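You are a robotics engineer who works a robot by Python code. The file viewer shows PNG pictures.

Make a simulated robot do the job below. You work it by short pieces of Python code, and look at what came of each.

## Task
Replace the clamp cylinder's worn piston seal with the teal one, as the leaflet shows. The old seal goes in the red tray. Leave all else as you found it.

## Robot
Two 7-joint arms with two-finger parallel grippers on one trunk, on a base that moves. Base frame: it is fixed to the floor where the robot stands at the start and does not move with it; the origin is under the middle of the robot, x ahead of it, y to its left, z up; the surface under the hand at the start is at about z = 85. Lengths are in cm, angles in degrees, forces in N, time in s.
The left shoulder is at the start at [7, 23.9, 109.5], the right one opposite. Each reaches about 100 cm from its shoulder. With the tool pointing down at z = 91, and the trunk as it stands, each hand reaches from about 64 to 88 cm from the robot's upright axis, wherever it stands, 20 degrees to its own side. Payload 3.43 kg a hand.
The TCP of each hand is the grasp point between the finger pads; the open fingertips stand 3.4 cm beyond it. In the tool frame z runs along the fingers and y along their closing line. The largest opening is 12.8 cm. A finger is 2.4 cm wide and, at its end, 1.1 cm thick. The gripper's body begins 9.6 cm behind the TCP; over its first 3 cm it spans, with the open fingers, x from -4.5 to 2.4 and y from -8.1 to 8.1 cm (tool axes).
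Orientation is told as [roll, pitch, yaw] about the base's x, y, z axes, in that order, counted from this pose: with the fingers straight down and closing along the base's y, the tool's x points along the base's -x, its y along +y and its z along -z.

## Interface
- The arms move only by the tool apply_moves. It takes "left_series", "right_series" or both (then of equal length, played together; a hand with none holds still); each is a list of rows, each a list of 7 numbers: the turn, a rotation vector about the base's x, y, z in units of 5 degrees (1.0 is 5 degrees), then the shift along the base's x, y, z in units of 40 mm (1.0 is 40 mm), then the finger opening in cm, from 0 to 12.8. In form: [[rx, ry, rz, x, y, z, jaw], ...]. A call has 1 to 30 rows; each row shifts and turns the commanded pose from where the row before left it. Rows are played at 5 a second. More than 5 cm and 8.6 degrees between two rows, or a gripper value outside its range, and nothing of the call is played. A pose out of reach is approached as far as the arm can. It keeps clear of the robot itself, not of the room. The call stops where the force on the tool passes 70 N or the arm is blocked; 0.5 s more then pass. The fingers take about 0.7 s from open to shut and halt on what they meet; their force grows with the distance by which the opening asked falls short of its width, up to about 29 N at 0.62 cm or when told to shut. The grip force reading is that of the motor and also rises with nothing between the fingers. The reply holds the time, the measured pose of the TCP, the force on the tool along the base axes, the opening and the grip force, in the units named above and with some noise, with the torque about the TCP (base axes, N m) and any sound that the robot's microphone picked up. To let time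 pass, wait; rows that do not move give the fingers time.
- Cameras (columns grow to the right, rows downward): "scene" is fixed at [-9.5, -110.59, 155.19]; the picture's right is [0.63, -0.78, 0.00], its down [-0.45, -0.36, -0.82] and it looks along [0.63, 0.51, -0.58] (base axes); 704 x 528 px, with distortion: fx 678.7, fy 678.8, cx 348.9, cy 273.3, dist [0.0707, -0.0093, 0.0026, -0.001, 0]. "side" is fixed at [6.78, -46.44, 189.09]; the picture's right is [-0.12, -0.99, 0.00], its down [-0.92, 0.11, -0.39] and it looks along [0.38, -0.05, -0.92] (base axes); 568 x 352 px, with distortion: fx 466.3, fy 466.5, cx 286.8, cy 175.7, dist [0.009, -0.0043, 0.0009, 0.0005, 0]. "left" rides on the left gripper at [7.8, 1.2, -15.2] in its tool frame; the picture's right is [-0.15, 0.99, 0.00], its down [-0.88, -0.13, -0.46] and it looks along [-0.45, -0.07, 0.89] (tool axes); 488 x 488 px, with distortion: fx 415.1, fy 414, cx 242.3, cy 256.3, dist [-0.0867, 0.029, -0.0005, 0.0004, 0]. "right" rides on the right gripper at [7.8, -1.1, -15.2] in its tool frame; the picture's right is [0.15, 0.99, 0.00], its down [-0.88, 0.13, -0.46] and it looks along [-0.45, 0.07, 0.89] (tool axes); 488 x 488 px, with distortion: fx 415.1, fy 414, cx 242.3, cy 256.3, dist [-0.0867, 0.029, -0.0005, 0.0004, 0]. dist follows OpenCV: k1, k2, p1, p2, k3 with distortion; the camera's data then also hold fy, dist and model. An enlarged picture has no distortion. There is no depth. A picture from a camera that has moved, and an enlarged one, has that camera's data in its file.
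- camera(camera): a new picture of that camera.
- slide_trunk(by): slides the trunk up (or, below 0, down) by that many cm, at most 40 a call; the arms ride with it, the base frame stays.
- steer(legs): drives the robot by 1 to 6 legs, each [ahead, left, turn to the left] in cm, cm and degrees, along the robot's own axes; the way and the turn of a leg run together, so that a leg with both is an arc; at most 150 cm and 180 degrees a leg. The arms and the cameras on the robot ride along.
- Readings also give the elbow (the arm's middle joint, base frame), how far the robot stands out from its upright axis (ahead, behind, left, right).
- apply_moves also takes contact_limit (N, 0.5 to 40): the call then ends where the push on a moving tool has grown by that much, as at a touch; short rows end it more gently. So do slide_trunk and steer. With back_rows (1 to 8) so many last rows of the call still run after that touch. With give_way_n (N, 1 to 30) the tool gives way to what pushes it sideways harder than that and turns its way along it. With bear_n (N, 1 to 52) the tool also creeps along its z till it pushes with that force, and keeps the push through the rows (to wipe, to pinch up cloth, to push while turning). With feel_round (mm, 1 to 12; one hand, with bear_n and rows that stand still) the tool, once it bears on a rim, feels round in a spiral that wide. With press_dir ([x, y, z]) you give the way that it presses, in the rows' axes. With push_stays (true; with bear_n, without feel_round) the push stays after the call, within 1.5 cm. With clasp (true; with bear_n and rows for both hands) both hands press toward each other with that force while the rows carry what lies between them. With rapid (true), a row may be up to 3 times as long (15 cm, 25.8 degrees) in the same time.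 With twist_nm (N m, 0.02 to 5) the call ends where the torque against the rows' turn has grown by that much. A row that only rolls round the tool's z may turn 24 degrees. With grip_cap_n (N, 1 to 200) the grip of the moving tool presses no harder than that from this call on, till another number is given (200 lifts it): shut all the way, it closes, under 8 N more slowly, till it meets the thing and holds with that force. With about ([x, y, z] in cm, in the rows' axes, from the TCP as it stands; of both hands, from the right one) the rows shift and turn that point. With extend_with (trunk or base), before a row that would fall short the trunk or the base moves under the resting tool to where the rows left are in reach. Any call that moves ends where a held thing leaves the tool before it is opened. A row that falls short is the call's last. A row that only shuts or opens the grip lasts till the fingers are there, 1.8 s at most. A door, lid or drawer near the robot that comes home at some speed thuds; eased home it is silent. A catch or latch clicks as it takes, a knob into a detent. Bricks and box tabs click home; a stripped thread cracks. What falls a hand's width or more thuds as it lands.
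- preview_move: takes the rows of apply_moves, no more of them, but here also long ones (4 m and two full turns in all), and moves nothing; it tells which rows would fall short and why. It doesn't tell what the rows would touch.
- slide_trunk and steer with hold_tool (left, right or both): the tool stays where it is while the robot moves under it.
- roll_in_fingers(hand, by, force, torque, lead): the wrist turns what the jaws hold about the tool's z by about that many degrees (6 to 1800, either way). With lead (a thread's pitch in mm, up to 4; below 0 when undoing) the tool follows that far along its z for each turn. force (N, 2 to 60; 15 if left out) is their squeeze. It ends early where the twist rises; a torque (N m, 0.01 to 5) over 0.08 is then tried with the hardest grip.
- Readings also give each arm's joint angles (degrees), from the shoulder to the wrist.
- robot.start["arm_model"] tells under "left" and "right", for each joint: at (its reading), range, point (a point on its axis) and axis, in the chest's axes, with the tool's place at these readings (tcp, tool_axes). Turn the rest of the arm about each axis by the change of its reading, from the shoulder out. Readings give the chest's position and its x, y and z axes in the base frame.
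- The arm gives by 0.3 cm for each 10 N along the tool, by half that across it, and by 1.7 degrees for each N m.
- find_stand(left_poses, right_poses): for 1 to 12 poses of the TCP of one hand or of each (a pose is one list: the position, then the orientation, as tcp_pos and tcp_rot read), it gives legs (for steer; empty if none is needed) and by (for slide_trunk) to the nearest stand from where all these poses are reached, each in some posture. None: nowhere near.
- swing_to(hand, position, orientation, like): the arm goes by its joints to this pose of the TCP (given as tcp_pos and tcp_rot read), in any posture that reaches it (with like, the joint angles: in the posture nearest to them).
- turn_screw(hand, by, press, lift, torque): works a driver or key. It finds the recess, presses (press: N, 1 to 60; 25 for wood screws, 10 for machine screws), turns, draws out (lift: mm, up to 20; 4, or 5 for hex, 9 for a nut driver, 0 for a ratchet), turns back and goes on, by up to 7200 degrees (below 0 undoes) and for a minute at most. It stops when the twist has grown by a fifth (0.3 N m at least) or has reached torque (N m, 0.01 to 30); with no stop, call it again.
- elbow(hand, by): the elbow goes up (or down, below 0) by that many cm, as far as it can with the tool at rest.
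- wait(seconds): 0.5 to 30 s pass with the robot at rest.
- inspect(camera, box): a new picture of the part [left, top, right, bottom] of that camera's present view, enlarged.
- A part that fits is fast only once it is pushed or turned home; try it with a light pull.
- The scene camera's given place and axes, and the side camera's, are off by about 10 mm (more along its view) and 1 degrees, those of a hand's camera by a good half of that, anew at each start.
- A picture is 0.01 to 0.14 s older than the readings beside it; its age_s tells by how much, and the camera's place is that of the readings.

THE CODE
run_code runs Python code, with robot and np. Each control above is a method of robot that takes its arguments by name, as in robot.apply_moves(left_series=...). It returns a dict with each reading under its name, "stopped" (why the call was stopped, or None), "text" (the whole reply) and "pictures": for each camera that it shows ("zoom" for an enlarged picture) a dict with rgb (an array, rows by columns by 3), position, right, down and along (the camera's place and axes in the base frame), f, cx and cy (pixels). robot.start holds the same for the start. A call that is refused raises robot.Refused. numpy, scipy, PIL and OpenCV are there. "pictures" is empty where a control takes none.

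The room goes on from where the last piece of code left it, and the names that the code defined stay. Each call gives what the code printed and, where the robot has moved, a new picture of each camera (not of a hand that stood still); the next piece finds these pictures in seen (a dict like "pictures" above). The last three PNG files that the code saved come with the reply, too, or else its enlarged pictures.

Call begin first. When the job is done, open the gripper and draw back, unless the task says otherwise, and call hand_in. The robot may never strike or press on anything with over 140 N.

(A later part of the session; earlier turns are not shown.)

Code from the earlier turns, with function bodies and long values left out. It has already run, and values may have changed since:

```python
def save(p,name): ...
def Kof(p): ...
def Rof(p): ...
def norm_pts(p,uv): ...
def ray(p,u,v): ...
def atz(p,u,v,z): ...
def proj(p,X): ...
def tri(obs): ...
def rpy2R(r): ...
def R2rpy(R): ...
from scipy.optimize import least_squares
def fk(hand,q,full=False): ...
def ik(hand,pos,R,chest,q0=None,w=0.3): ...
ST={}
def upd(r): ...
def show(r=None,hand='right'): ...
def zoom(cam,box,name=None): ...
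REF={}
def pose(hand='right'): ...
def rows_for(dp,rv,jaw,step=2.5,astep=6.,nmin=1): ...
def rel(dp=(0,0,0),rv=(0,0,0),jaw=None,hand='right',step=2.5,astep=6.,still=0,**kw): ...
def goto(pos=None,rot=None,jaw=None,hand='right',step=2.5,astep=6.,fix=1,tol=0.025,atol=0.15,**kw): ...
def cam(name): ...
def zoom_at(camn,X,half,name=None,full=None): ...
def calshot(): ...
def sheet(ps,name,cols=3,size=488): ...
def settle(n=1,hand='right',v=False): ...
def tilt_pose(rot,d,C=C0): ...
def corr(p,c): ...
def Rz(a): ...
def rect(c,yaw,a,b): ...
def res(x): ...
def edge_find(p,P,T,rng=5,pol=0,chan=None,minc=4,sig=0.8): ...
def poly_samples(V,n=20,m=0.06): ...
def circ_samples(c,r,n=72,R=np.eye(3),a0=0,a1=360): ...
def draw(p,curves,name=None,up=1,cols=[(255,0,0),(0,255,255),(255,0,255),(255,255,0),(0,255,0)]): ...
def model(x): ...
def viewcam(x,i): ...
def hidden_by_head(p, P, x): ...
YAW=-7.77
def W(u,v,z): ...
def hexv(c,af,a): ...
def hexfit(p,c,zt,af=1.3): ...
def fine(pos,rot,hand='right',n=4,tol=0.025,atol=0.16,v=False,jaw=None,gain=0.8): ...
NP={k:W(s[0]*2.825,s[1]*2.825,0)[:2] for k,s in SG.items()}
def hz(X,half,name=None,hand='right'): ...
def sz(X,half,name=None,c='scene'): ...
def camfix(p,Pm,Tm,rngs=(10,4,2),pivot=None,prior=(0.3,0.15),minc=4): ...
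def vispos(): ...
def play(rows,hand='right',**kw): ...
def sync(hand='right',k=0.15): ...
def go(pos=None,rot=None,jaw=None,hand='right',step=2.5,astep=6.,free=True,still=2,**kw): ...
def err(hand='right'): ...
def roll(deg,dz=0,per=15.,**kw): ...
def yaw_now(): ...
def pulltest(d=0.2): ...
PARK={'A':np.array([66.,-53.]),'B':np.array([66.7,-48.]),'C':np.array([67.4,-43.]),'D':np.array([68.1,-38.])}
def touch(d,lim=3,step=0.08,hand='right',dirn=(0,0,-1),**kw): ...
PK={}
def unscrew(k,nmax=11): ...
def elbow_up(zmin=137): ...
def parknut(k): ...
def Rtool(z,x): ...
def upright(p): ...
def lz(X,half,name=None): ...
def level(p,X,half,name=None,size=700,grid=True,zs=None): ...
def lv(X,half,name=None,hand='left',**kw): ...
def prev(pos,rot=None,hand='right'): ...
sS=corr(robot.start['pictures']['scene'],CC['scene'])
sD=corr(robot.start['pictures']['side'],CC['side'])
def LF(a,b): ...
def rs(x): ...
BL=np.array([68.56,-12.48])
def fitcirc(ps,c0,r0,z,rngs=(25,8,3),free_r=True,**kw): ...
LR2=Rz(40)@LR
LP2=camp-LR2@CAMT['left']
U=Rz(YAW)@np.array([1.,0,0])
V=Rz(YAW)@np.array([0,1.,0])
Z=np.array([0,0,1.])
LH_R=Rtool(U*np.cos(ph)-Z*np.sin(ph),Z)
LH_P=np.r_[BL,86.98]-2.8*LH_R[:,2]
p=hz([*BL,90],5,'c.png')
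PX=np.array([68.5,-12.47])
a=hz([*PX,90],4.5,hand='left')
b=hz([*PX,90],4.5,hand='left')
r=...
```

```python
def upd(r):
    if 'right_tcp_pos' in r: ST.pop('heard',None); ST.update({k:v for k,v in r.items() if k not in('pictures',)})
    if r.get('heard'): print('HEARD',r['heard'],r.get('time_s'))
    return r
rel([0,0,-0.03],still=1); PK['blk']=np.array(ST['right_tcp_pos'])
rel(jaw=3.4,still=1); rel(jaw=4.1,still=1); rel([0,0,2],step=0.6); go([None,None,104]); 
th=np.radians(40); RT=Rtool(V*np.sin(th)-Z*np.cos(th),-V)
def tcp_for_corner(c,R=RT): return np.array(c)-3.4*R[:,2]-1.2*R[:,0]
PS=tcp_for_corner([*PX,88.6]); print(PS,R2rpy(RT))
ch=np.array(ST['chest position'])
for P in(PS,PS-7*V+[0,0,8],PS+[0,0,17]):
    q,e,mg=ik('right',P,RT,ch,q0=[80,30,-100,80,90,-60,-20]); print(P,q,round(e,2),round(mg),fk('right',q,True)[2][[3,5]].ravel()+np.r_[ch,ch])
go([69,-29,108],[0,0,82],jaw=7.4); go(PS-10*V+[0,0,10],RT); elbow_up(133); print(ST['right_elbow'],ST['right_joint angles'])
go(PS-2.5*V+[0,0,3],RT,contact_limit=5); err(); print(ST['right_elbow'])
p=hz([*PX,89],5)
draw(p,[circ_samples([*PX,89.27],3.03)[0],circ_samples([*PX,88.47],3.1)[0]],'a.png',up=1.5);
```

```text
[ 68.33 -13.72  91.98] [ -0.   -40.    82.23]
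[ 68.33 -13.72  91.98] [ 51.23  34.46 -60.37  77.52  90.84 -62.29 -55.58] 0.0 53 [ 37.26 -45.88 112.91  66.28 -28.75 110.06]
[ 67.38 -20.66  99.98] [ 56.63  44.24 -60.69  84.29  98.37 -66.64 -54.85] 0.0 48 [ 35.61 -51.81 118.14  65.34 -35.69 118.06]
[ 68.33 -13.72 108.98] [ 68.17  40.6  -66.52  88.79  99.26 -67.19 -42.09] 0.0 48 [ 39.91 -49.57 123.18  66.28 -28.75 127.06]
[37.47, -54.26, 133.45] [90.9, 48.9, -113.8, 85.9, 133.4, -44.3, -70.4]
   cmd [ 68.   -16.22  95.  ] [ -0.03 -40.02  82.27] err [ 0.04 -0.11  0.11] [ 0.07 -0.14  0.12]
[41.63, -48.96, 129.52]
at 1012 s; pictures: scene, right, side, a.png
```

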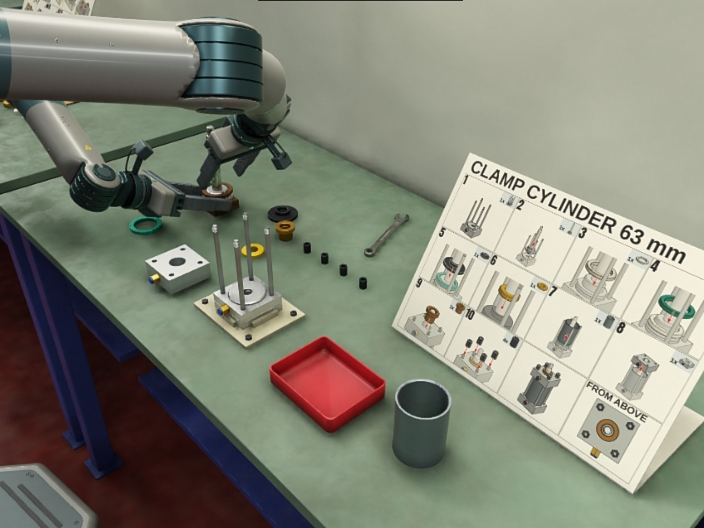

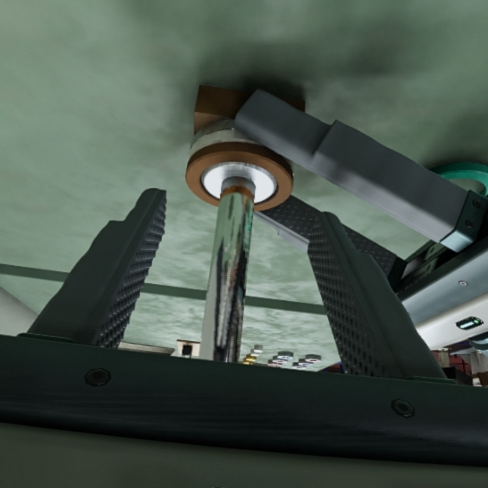

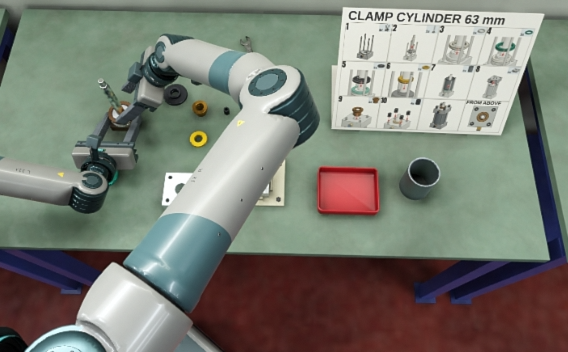

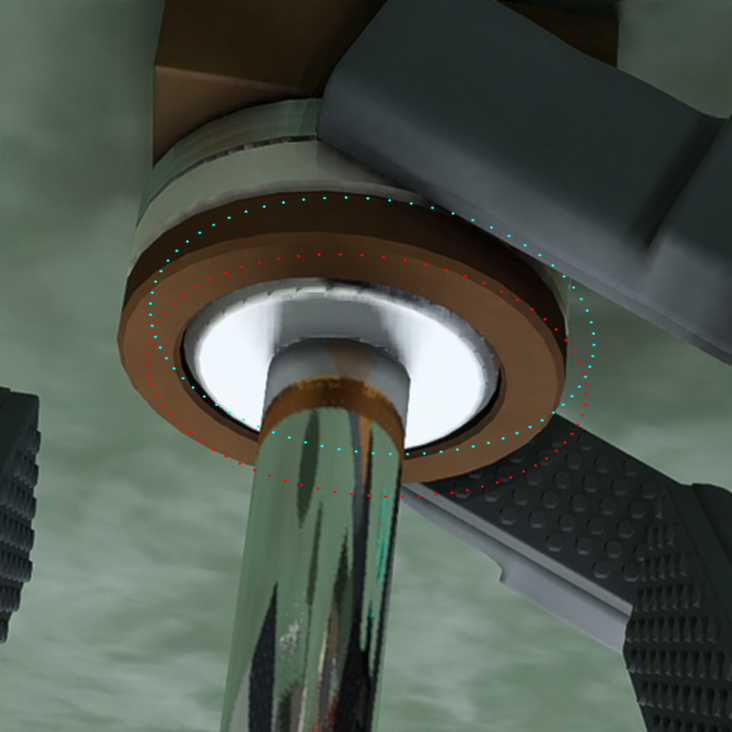

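```python
def ring_edges(p,c,r=3.1,ch=0.08,h=0.8,lower=True):
    "visible edges of an upright chamfered ring with top centre c"
    d=np.array(c)-p['position']; az=np.degrees(np.arctan2(d[1],d[0]))
    el=np.degrees(np.arctan2(-d[2],np.hypot(d[0],d[1])))
    E=[circ_samples(np.array(c)-[0,0,ch],r,60,a0=az+75,a1=az+285)]
    E.append(circ_samples(c,r-ch,30,a0=az-55,a1=az+55) if el<45 else circ_samples(np.array(c)-[0,0,ch],r,40,a0=az-75,a1=az+75))
    if lower: E.append(circ_samples(np.array(c)-[0,0,h-ch],r,30,a0=az+125,a1=az+235))
    return np.concatenate([e[0] for e in E]),np.concatenate([e[1] for e in E])
def fitpos(p,P,T,d0=np.zeros(3),rngs=(8,4,2),prior=1.0,minc=2.5):
    d=np.array(d0,float)
    for rg in rngs:
        uv,n,ok=edge_find(p,P+d,T,rng=rg,minc=minc)
        f=lambda d: np.r_[((proj(p,P[ok]+d)-uv[ok])*n[ok]).sum(1),d/prior]
        s=least_squares(f,d,loss='cauchy',f_scale=max(rg/4,0.5)); d=s.x
    return d,int((abs(s.fun[:-3])<1).sum()),len(P)
P,T=ring_edges(p,[*PX,89.3]); d,a,b=fitpos(p,P,T,0.34*U-0.34*V-0.1*Z); print(d,a,b)
draw(p,[P+d],'a.png',up=1.5)
OFF=d.copy()
go(PS+OFF+[0,0,1.0],RT,step=0.6,contact_limit=4); settle(1); err()
p=hz([*PX,89],5); P,T=ring_edges(p,[*PX,89.3]); d,a,b=fitpos(p,P,T,OFF); print(d,a,b)
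t,R=pose(); cor=[t+R@[1.2,y*(ST['right_grip_width']/2+0.05),3.4] for y in(-1,1)]
print('corner mid rel. ring top',(np.mean(cor,0)-np.r_[PX,89.3]-d)@Rz(YAW))
draw(p,[P+d,np.array(cor)],'b.png',up=1.5); sz([*PX,89],4.5,'c.png');
```

```text
[ 0.37 -0.01 -0.19] 92 120
   cmd [ 68.69 -13.72  92.8 ] [ -0.03 -40.03  82.26] err [-0.06  0.09  0.04] [ 0.15 -0.15  0.03]
[ 0.19  0.12 -0.26] 89 120
corner mid rel. ring top [0.12 0.   0.43]
at 1015 s; pictures: scene, right, side, a.png, b.png, c.png
```

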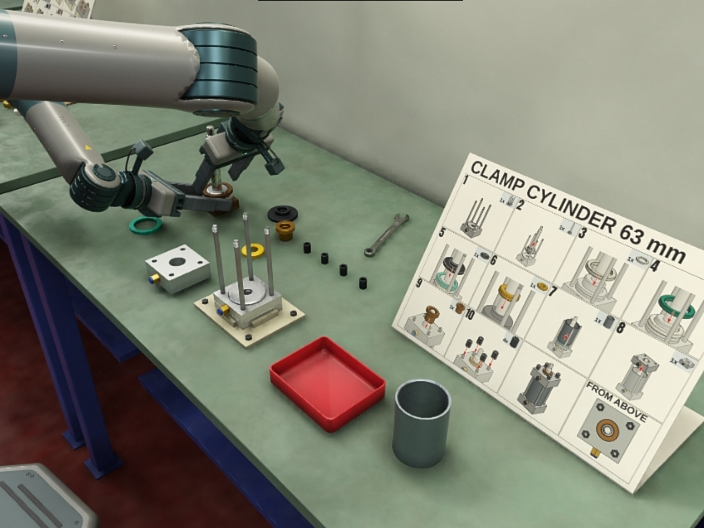

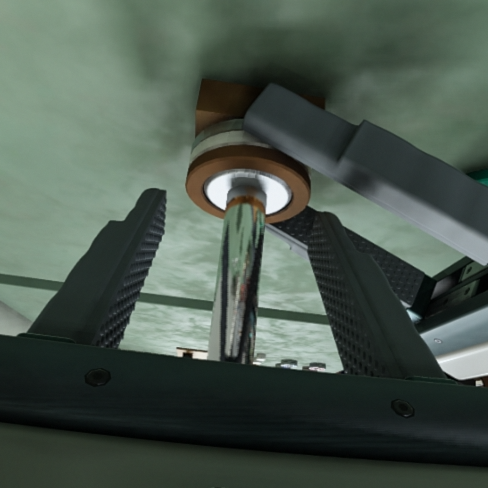

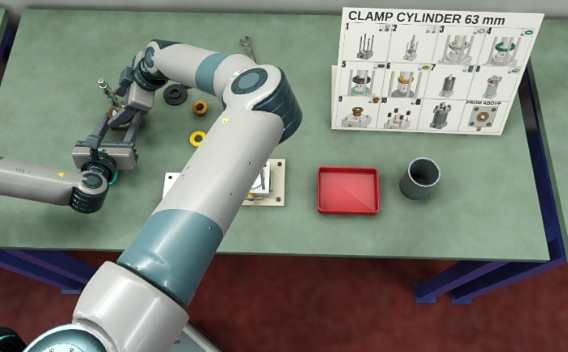

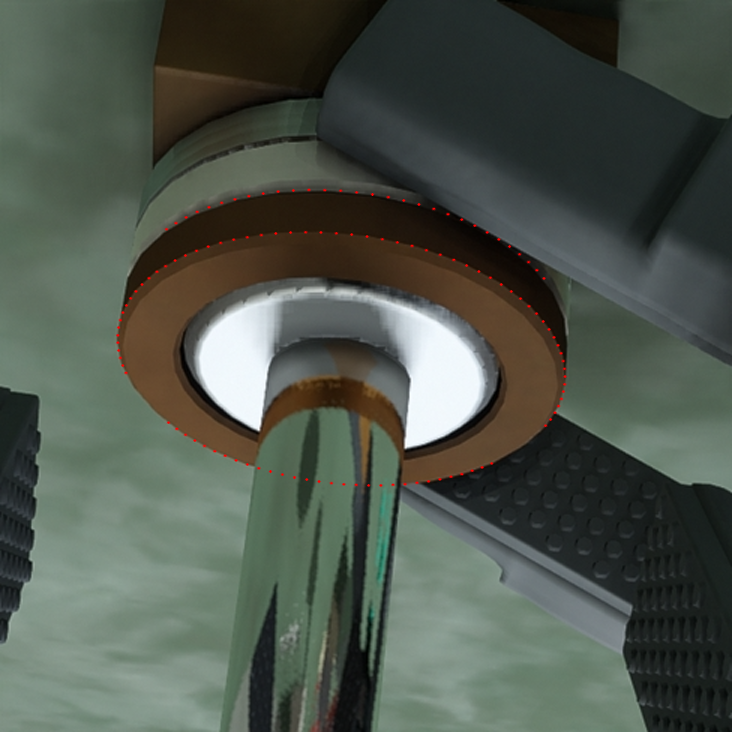

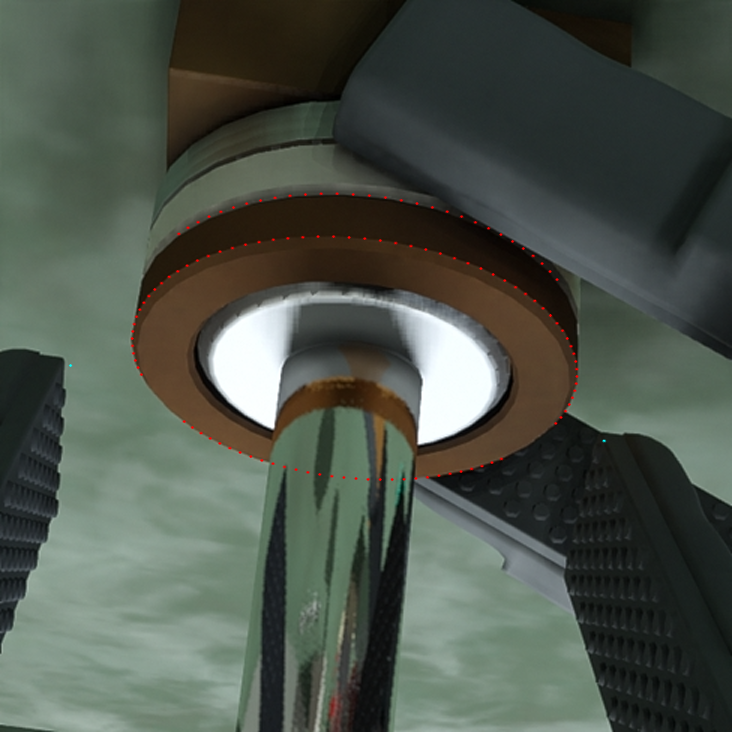

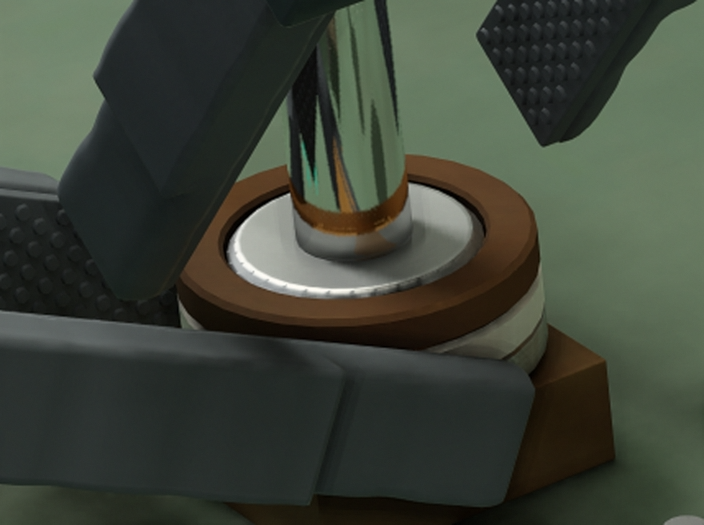

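```python
def ringpos(c0,name=None,lower=True,rngs=(12,4,2)):
    p=hz(c0,5); P,T=ring_edges(p,c0,lower=lower); d,a,b=fitpos(p,P,T,rngs=rngs)
    t,R=pose(); cor=[t+R@[1.2,y*(ST['right_grip_width']/2+0.05),3.4] for y in(-1,1)]
    e=np.mean(cor,0)-np.array(c0)-d
    print('ring',np.array(c0)+d,a,b,'corner-ringtop (u,v,z)',e@Rz(YAW))
    if name: draw(p,[P+d,np.array(cor)],name,up=1.5)
    return np.array(c0)+d,e
c=np.r_[PX,89.3]+d
r=rel(-0.1*U+[0,0,-1.1],jaw=7.0,step=0.25,still=2,contact_limit=3); settle(1); show()
c,e=ringpos(c,'a.png'); sz([*PX,89],4.5,'b.png'); hz([*PX,89],5,'c.png',hand='left');
```

```text
r t 1016.8 pos [68.65, -13.69, 91.81] rot [-0.1, -40.2, 82.3] F [-0.3, 0.4, -0.3] T [0.01, -0.01, 0.02] w 7.0 gf 0.1 stop None []
ring [ 68.61 -12.4   89.23] 98 120 corner-ringtop (u,v,z) [ 0.22  0.01 -0.8 ]
at 1017 s; pictures: scene, right, side, a.png, b.png, c.png
```

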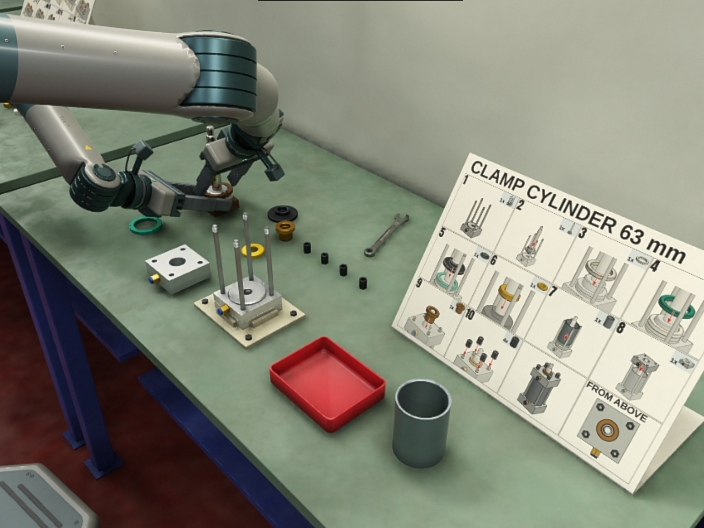

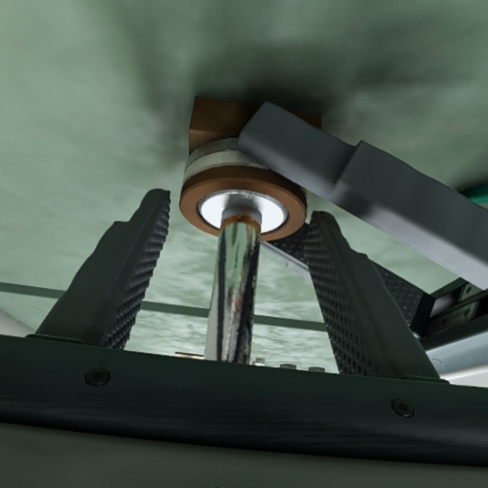

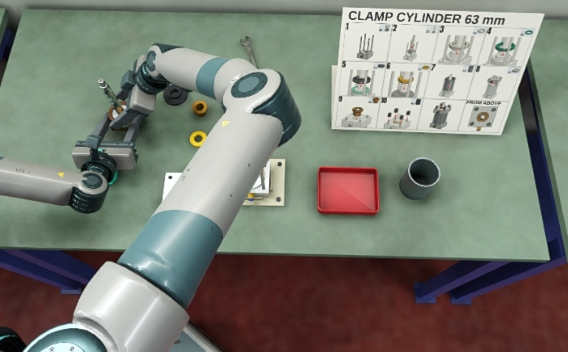

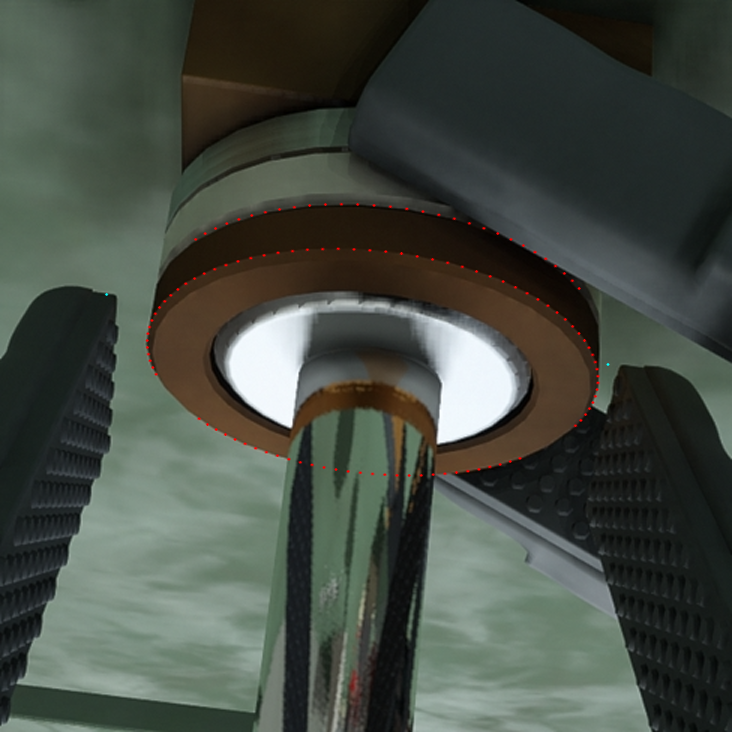

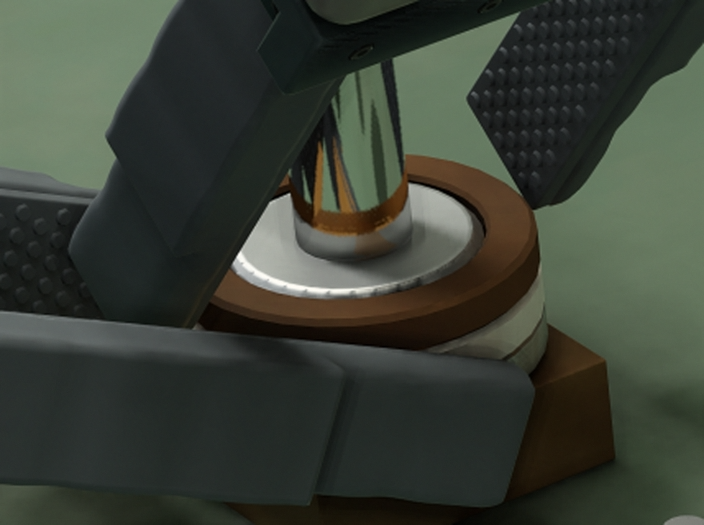

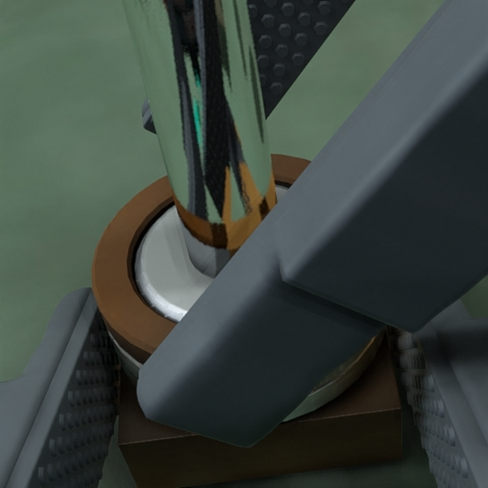

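```python
r=rel(-0.1*U+[0,0,0.08],still=2); settle(1); c,e=ringpos(c)
rel(jaw=0,still=6,grip_cap_n=12); show(); show(hand='left'); c,e=ringpos(c,'a.png')
for i in range(10):
    r=rel([0,0,0.12],still=4); print(i,'Rz',r['right_tcp_pos'][2],r['right_contact_force'],'| Lz',r['left_tcp_pos'][2],r['left_contact_force'],r['right_grip_width'])
    if r['stopped'] or r['right_contact_force'][2]<-14: break
hz(c+[0,0,0.5],5,'b.png'); sz([*PX,89],4.5,'c.png');
```

```text
ring [ 68.69 -12.28  89.18] 98 120 corner-ringtop (u,v,z) [ 0.02 -0.32 -0.7 ]
r t 1020.1 pos [68.5, -13.88, 91.81] rot [-0.1, -40.5, 82.3] F [0.3, -0.9, 1.3] T [-0.02, -0.02, -0.02] w 6.17 gf 11.6 stop None []
l t 1020.1 pos [65.91, -12.07, 88.15] rot [-0.2, 65.1, 172.1] F [0.4, -1.1, 1.8] T [0.03, 0.02, 0.02] w 6.19 gf 28.4 stop None []
ring [ 68.68 -12.42  89.11] 91 120 corner-ringtop (u,v,z) [ 0.02 -0.18 -0.66]
0 Rz 92.0 [0.1, 0.0, 0.3] | Lz 88.15 [-0.1, -1.3, 0.3] 6.17
1 Rz 92.1 [0.1, -0.3, 0.1] | Lz 88.15 [-0.1, -0.7, 0.8] 6.17
2 Rz 92.2 [-0.2, 0.0, -0.8] | Lz 88.15 [0.9, -0.6, 0.9] 6.17
3 Rz 92.28 [-0.4, -0.5, -0.8] | Lz 88.15 [-0.5, -1.4, 0.3] 6.17
4 Rz 92.34 [-0.2, 0.1, 0.2] | Lz 88.15 [-0.5, -0.9, 1.0] 6.17
5 Rz 92.55 [0.1, -0.2, 0.6] | Lz 88.15 [0.6, -1.1, 1.1] 6.17
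6 Rz 92.78 [-0.6, 0.5, -0.5] | Lz 88.15 [0.2, -1.4, 0.8] 6.17
7 Rz 92.77 [-1.0, -0.9, -0.6] | Lz 88.15 [-0.5, -0.4, -0.8] 6.17
8 Rz 92.92 [-0.1, 0.9, -0.4] | Lz 88.15 [-0.3, 0.2, 1.5] 6.17
9 Rz 92.93 [0.2, 0.1, -0.4] | Lz 88.15 [-0.7, -1.0, 1.0] 6.17
at 1031 s; pictures: scene, right, side, a.png, b.png, c.png
```

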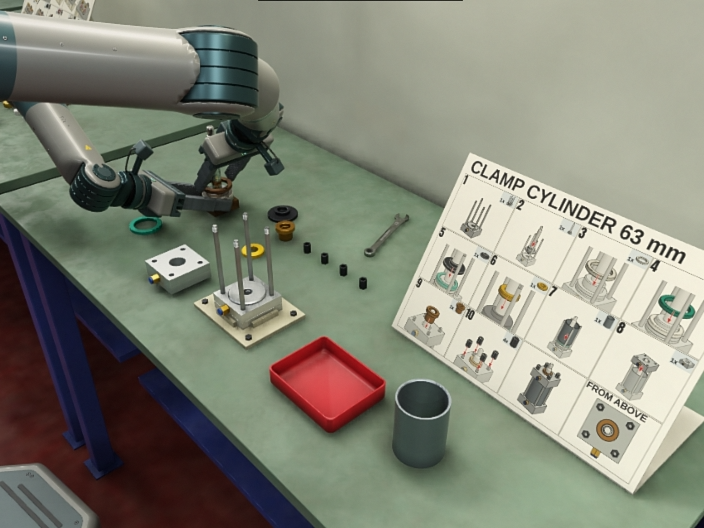

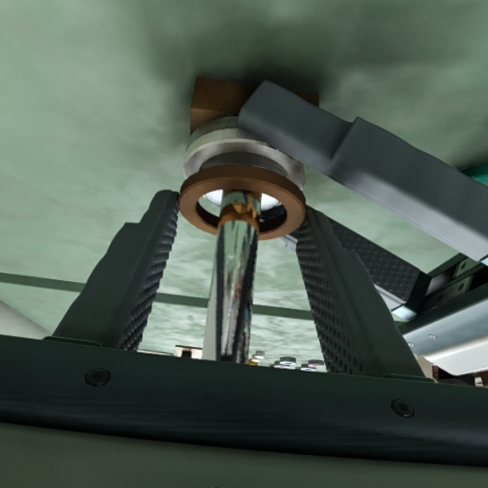

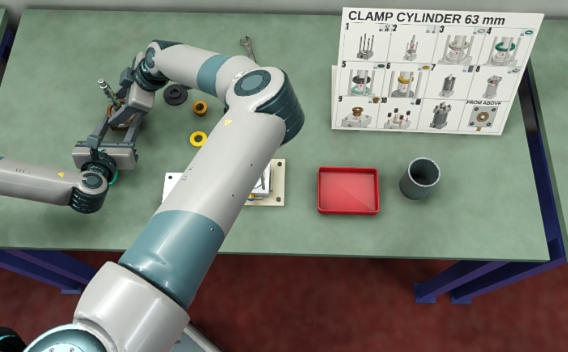

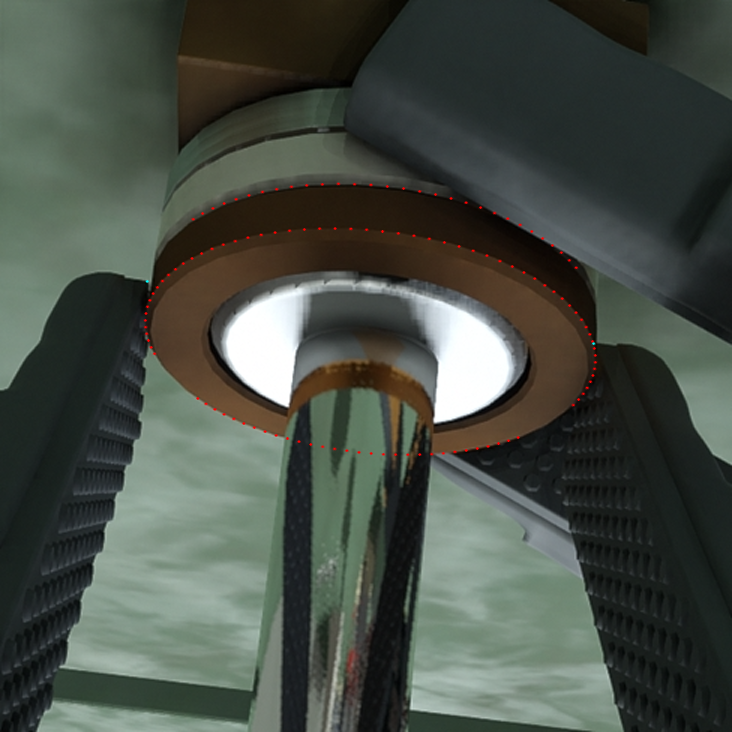

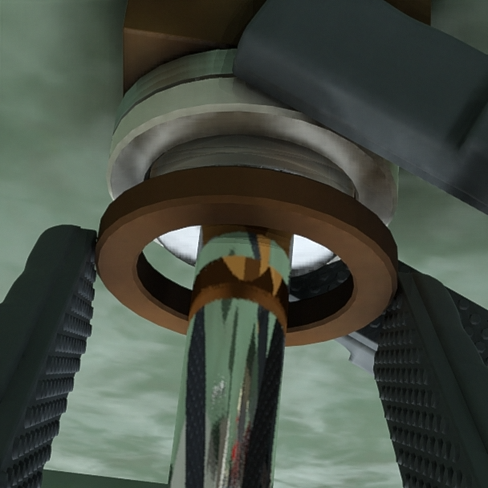

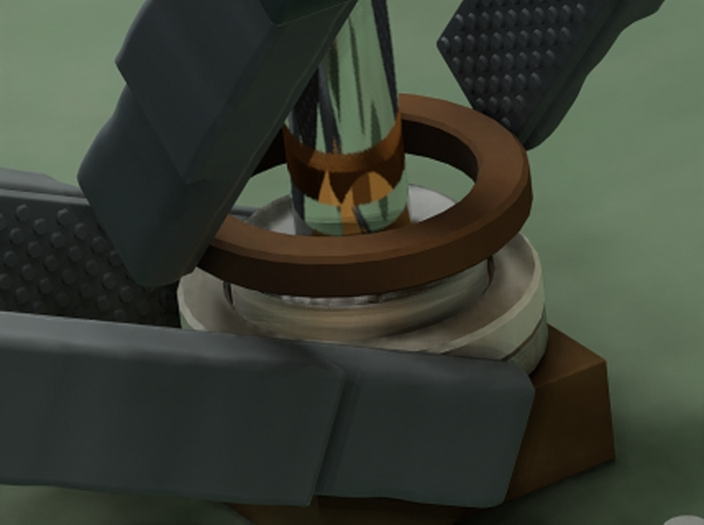

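```python
r=touch(15.5,lim=3,step=0.6,dirn=(0,0,1)); settle(1); show()
sz([*PX,104],5,'a.png')
TC=[tri([(sS,*a),(sD,*b)]) for a,b in [((268,367),(317,213)),((324,335),(318,166)),((388,379),(380,167)),((331,422),(381,214))]]
print(TC); TRAY=np.mean([t[0] for t in TC],0); print(TRAY)
RT2=Rz(-90)@RT
PT_=tcp_for_corner([TRAY[0],TRAY[1],85.4],RT2); print(PT_)
ch=np.array(ST['chest position'])
for P in(PT_,PT_+[0,0,20]):
    q,e,mg=ik('right',P,RT2,ch,q0=[60,70,-80,110,90,-60,20]); print(P,q,round(e,2),round(mg),fk('right',q,True)[2][[3,5]].ravel()+np.r_[ch,ch])
if not r['stopped']:
    go([62,-40,110],Rz(-40)@RT); print(ST['right_elbow'],ST['right_joint angles'])
    prev([PT_[0],PT_[1],110],RT2); go([PT_[0],PT_[1],110],RT2); print(ST['right_elbow'],ST['right_joint angles'])
    prev(PT_,RT2); go(PT_+[0,0,6],RT2,contact_limit=5); print(ST['right_elbow'],ST['right_joint angles']); show()
sz([*TRAY[:2],88],8,'b.png');
```

```text
r t 1038.8 pos [68.54, -13.76, 108.7] rot [-0.1, -40.5, 82.3] F [-0.5, -1.0, 0.3] T [0.03, -0.02, -0.02] w 6.17 gf 10.7 stop None []
[(array([ 38.45, -56.93,  87.71]), [0.421, 0.421]), (array([ 49.43, -58.56,  87.85]), [0.057, 0.057]), (array([ 46.95, -72.7 ,  89.21]), [0.072, 0.072]), (array([ 36.24, -71.14,  88.19]), [0.233, 0.233])]
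[ 42.77 -64.83  88.24]
[ 41.51 -64.66  88.78]
[ 41.51 -64.66  88.78] [ 27.72  94.42 -83.53 107.25 -16.9  -18.57 113.06] 0.0 37 [  7.58 -66.87 134.58  26.48 -62.61 106.85]
[ 41.51 -64.66 108.78] [ 46.37 113.18 -76.65 121.45  59.13 -22.82  42.82] 0.0 23 [ -2.32 -64.51 144.48  26.48 -62.61 126.85]
[21.14, -64.4, 137.15] [108.8, 74.1, -122.6, 107.7, 102.0, -35.5, -17.6]
every row is in reach
[-7.48, -63.54, 126.81] [112.8, 116.3, -112.7, 122.6, 68.1, -55.5, 19.1]
every row is in reach
[-5.44, -63.81, 124.08] [120.5, 115.0, -142.8, 113.7, 50.3, -35.8, 26.3]
r t 1051.3 pos [41.5, -64.67, 95.06] rot [-0.1, -39.8, -7.7] F [0.2, 0.1, 0.4] T [0.0, -0.03, 0.02] w 6.17 gf 10.9 stop None []
at 1051 s; pictures: scene, right, side, a.png, b.png
```

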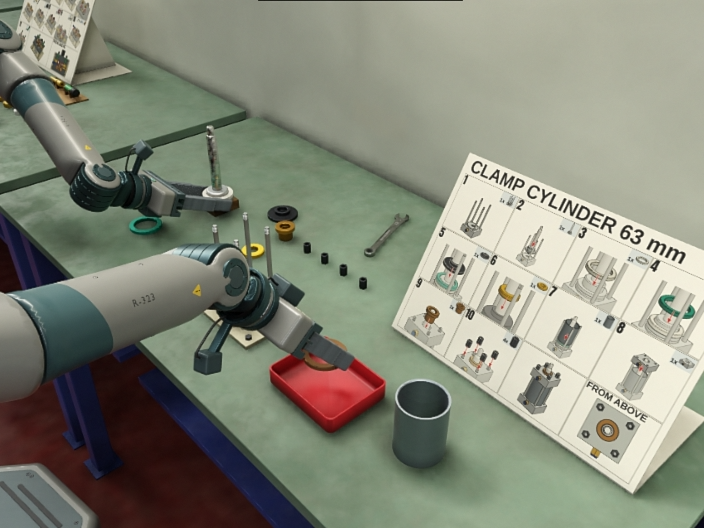

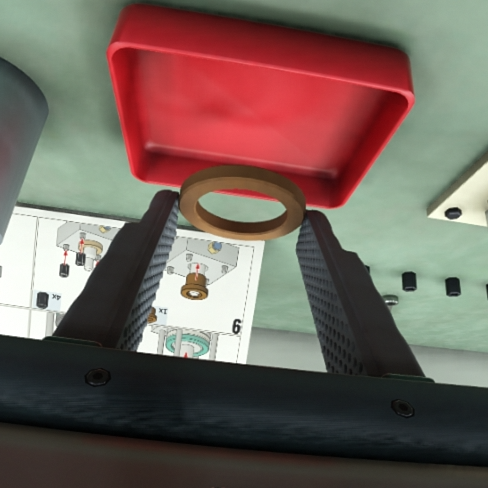

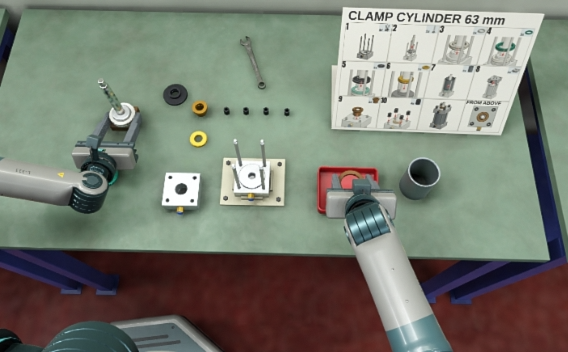

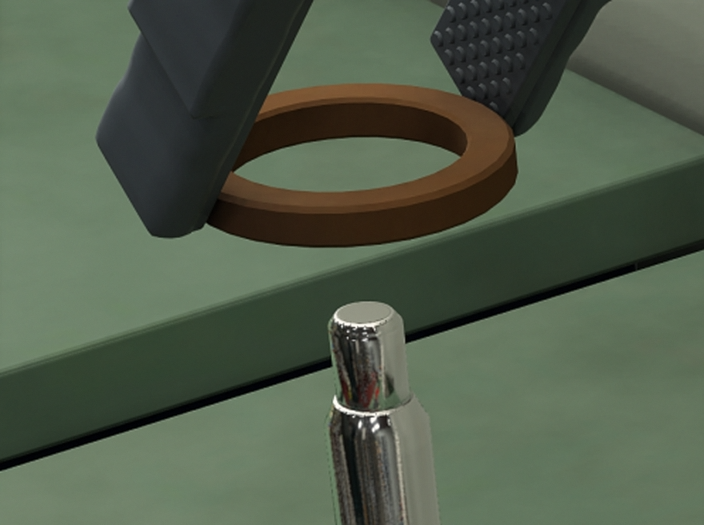

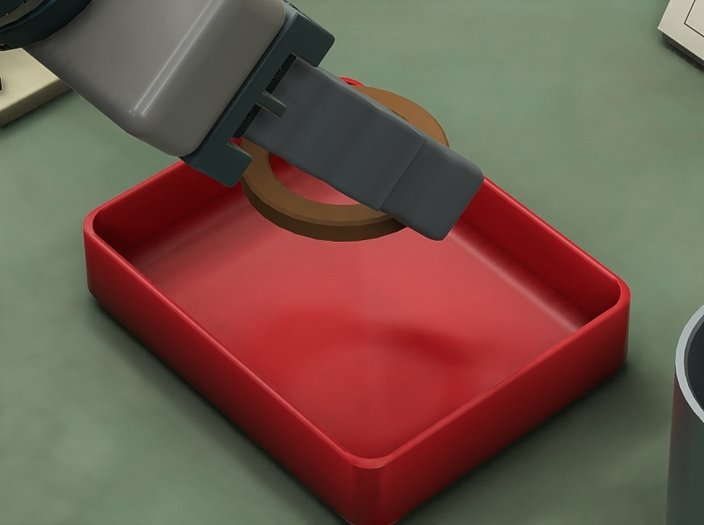

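```python
r=go(PT_+[0,0,0.9],RT2,step=0.6,contact_limit=4); show(); print(ST['right_elbow'],ST['right_joint angles'])
r=touch(1.5,lim=2.5,step=0.08); settle(1); show()
hz([*TRAY[:2],86],6,'a.png')
if r['stopped']:
    rel(jaw=6.5,still=1); rel(jaw=7.2,still=1); rel([0,0,6],step=0.8); go([None,None,110]); print(ST['right_elbow'],ST['right_joint angles'])
sz([*TRAY[:2],87],8,'b.png');
```

```text
r t 1054.0 pos [41.38, -64.62, 89.77] rot [-0.1, -39.7, -7.7] F [-0.3, -0.2, -1.1] T [0.0, 0.01, 0.0] w 6.17 gf 11.3 stop None []
[1.23, -66.16, 130.3] [104.2, 101.5, -147.4, 108.7, 19.9, -20.0, 66.6]
STOPPED: stopped in row 15 (right hand): the force on the tool changed by as much as was asked; the commanded pose now lies on the row's line, as far along as the tool got
r t 1058.0 pos [41.61, -64.66, 88.79] rot [-0.1, -39.7, -7.7] F [-0.9, -0.1, -0.5] T [-0.01, 0.01, -0.02] w 6.17 gf 11.4 stop None []
[-5.0, -64.81, 141.28] [62.6, 112.9, -84.2, 122.3, 65.5, -31.2, 33.8]
at 1065 s; pictures: scene, right, side, a.png, b.png
```

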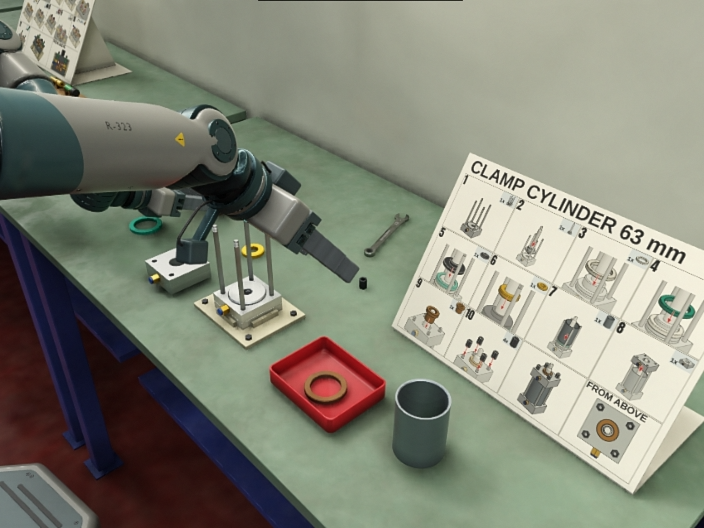

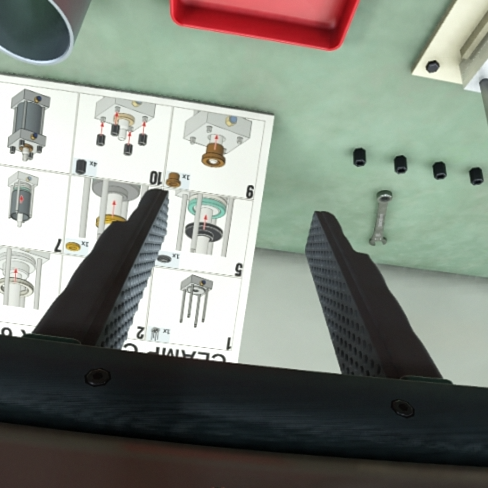

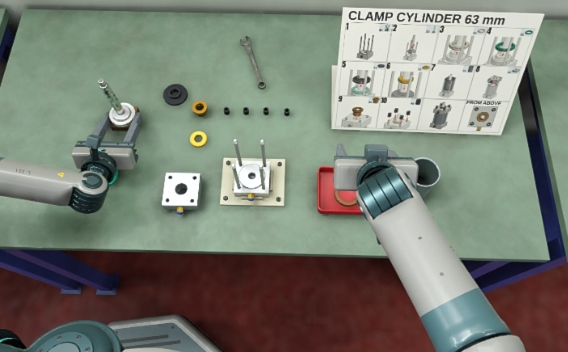

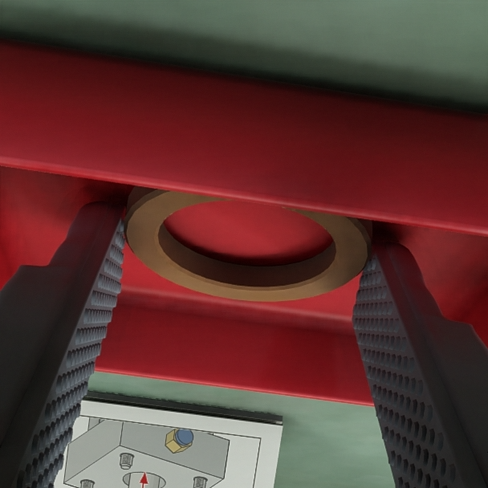

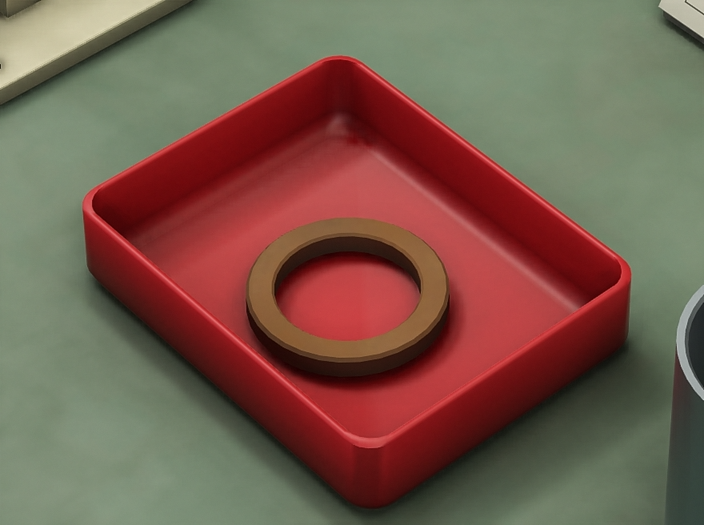

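```python
rel(jaw=6.5,hand='left',still=1); rel(jaw=7.4,hand='left',still=1); show(hand='left'); sync('left',0.5)
go(LH_P-4.5*U+[0,0,1.5],LH_R,hand='left',step=0.8,contact_limit=5); go(LH_P-7*U+[0,0,5],LH_R,hand='left'); go(LH_P-14*U+[0,5,13],LH_R,hand='left')
LP3=LP2+Rz(YAW+40)@np.array([0,14.,0])
go(LP3+[0,0,9],LR2,jaw=12.8,hand='left',astep=5); print(ST['left_joint angles'],ST['left_elbow'])
go(LP3+[0,0,1],LR2,hand='left',contact_limit=6); print(ST['left_joint angles'],ST['left_elbow'])
def armclear(q=None,hand='right',obst=None):
    q=ST[hand+'_joint angles'] if q is None else q
    pts=fk(hand,q,True)[2]+np.array(ST['chest position']); e,w=pts[3],pts[5]
    obst=obst or [np.r_[NP[k],101.7] for k in 'ABCD']+[np.r_[PX,102.8]]
    m=1e9
    for t in np.linspace(0,1,15):
        c=e+(w-e)*t; rad=8.5-3.5*t
        for o in obst:
            oo=o.copy(); oo[2]=min(o[2],c[2]); m=min(m,np.linalg.norm(c-oo)-rad)
    return round(m,1)
TE=np.array([53.87,-7.74]); ch=np.array(ST['chest position'])
for a in(0,-20,-40,-60,-90):
    Rr=Rz(a)@RT; P=tcp_for_corner([*TE,85.1],Rr)
    for q0 in([50,40,-60,90,90,-60,-20],[85,40,-110,90,120,-40,-50]):
        q,e,mg=ik('right',P,Rr,ch,q0=q0,w=0.02); print(a,q.round(0),round(e,2),round(mg),(fk('right',q,True)[2][[3,5]]+ch).ravel().round(0),armclear(q))
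lv([*PX,94],10,'a.png');
```

```text
l t 1066.4 pos [66.06, -12.11, 88.16] rot [-0.5, 64.9, 171.7] F [0.2, -0.6, -0.4] T [0.0, 0.01, 0.01] w 7.4 gf 0.1 stop None []
[52.5, 58.3, -107.5, 131.2, -67.2, -50.6, 26.0] [26.0, 58.51, 118.69]
[46.5, 53.2, -109.3, 118.8, -78.9, -53.3, 36.0] [26.75, 56.31, 114.69]
0 [ 40.  41. -65. 104.  75. -53. -35.] 0.0 40 [ 30. -50. 110.  52. -24. 107.] 1.9
0 [ 40.  41. -65. 104.  75. -53. -35.] 0.0 40 [ 30. -50. 110.  52. -24. 107.] 1.9
-20 [ 34.  42. -63. 113.  51. -51.  -2.] 0.0 31 [ 27. -50. 108.  46. -22. 107.] 4.4
-20 [ 42.  44. -73. 113.  50. -46.   3.] 0.0 31 [ 30. -51. 111.  46. -22. 107.] 4.3
-40 [ 33.  40. -67. 119.  26. -58.  32.] 0.0 25 [ 27. -49. 107.  42. -19. 107.] 6.9
-40 [  87.   28. -147.  117.  164.   42.  -62.] 4.32 0 [ 45. -42. 130.  41. -21. 104.] 9.9
-60 [ 37.  36. -77. 122.  11. -72.  61.] 0.0 22 [ 30. -47. 107.  39. -14. 107.] 7.0
-60 [  80.   28. -147.  120.  164.   61.  -52.] 9.99 0 [ 45. -43. 126.  36. -21. 101.] 8.6
-90 [  4.   2. -34. 118. -22. -89.  37.] 0.0 25 [ 13. -24.  92.  38.  -6. 107.] 25.7
-90 [   2.   -0.  -32.  118.  157.   88. -146.] 0.0 7 [ 12. -22.  92.  38.  -6. 107.] 26.8
at 1079 s; pictures: scene, left, side, a.png
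```

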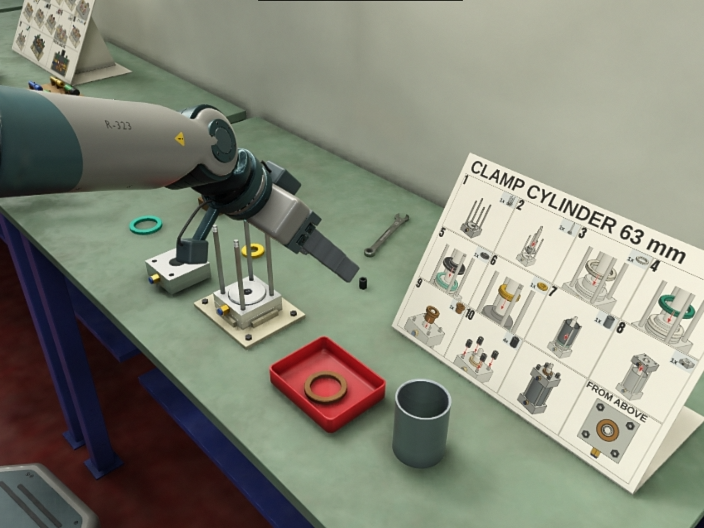

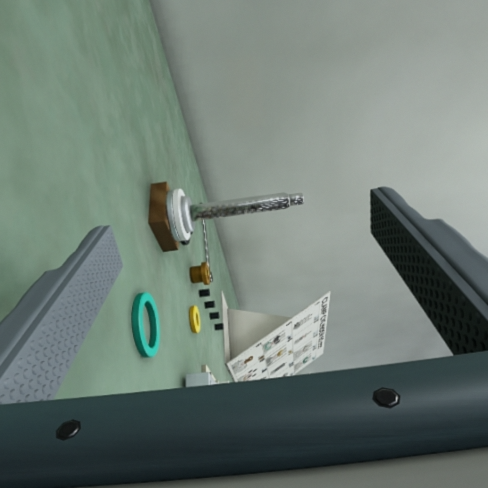

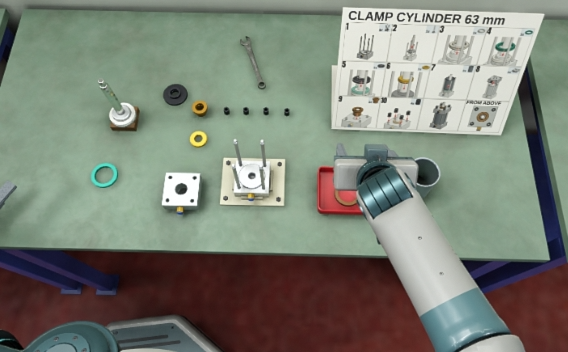

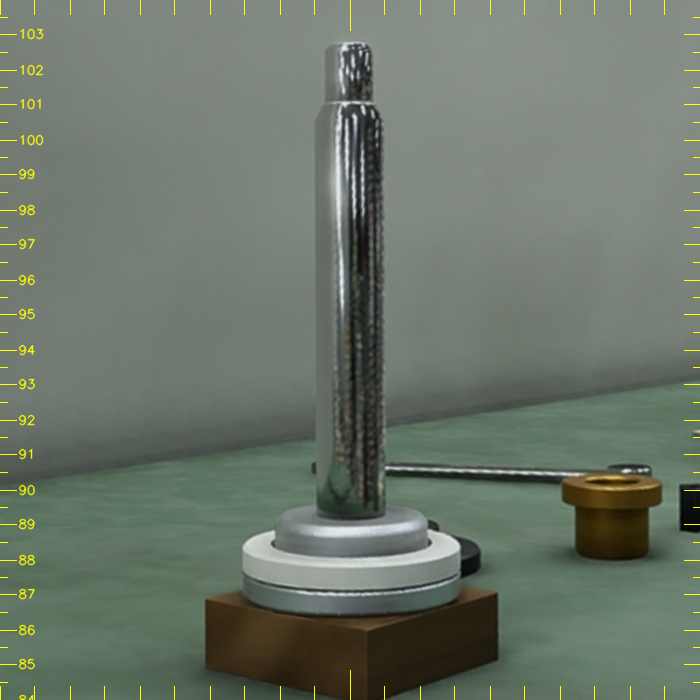

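```python
RG=Rz(-40)@RT
go([52,-45,114],Rz(-70)@RT,jaw=7.4); print(ST['right_elbow'],ST['right_joint angles'],armclear())
PG=tcp_for_corner([*TE,85.1],RG)
prev([PG[0],PG[1],112],RG); go([PG[0],PG[1],112],RG); print(ST['right_elbow'],ST['right_joint angles'],armclear())
for z in(102,95,PG[2]+1.6):
    go([PG[0],PG[1],z],RG,contact_limit=6); print(ST['right_elbow'],ST['right_joint angles'],armclear())
settle(1); c,e=ringpos([*TE,85.8],'a.png',rngs=(20,6,3,2)); lv([*TE,87],5,'b.png');
```

```text
[9.07, -67.1, 134.92] [63.7, 91.9, -68.1, 131.2, 65.4, -51.7, 36.0] 27.0
every row is in reach
[38.25, -51.99, 124.63] [71.2, 44.9, -75.9, 137.4, 51.3, -73.2, 49.9] 16.7
[35.28, -51.8, 118.9] [59.5, 45.0, -81.0, 132.6, 36.9, -65.9, 47.9] 11.6
[33.25, -51.52, 115.34] [52.9, 44.3, -83.8, 126.8, 28.9, -59.6, 47.0] 8.8
[31.84, -51.09, 112.6] [48.1, 43.3, -84.5, 121.7, 24.2, -55.0, 46.0] 6.7
ring [54.   -7.71 85.59] 89 120 corner-ringtop (u,v,z) [-0.13 -0.01  1.01]
at 1098 s; pictures: scene, right, side, a.png, b.png
```

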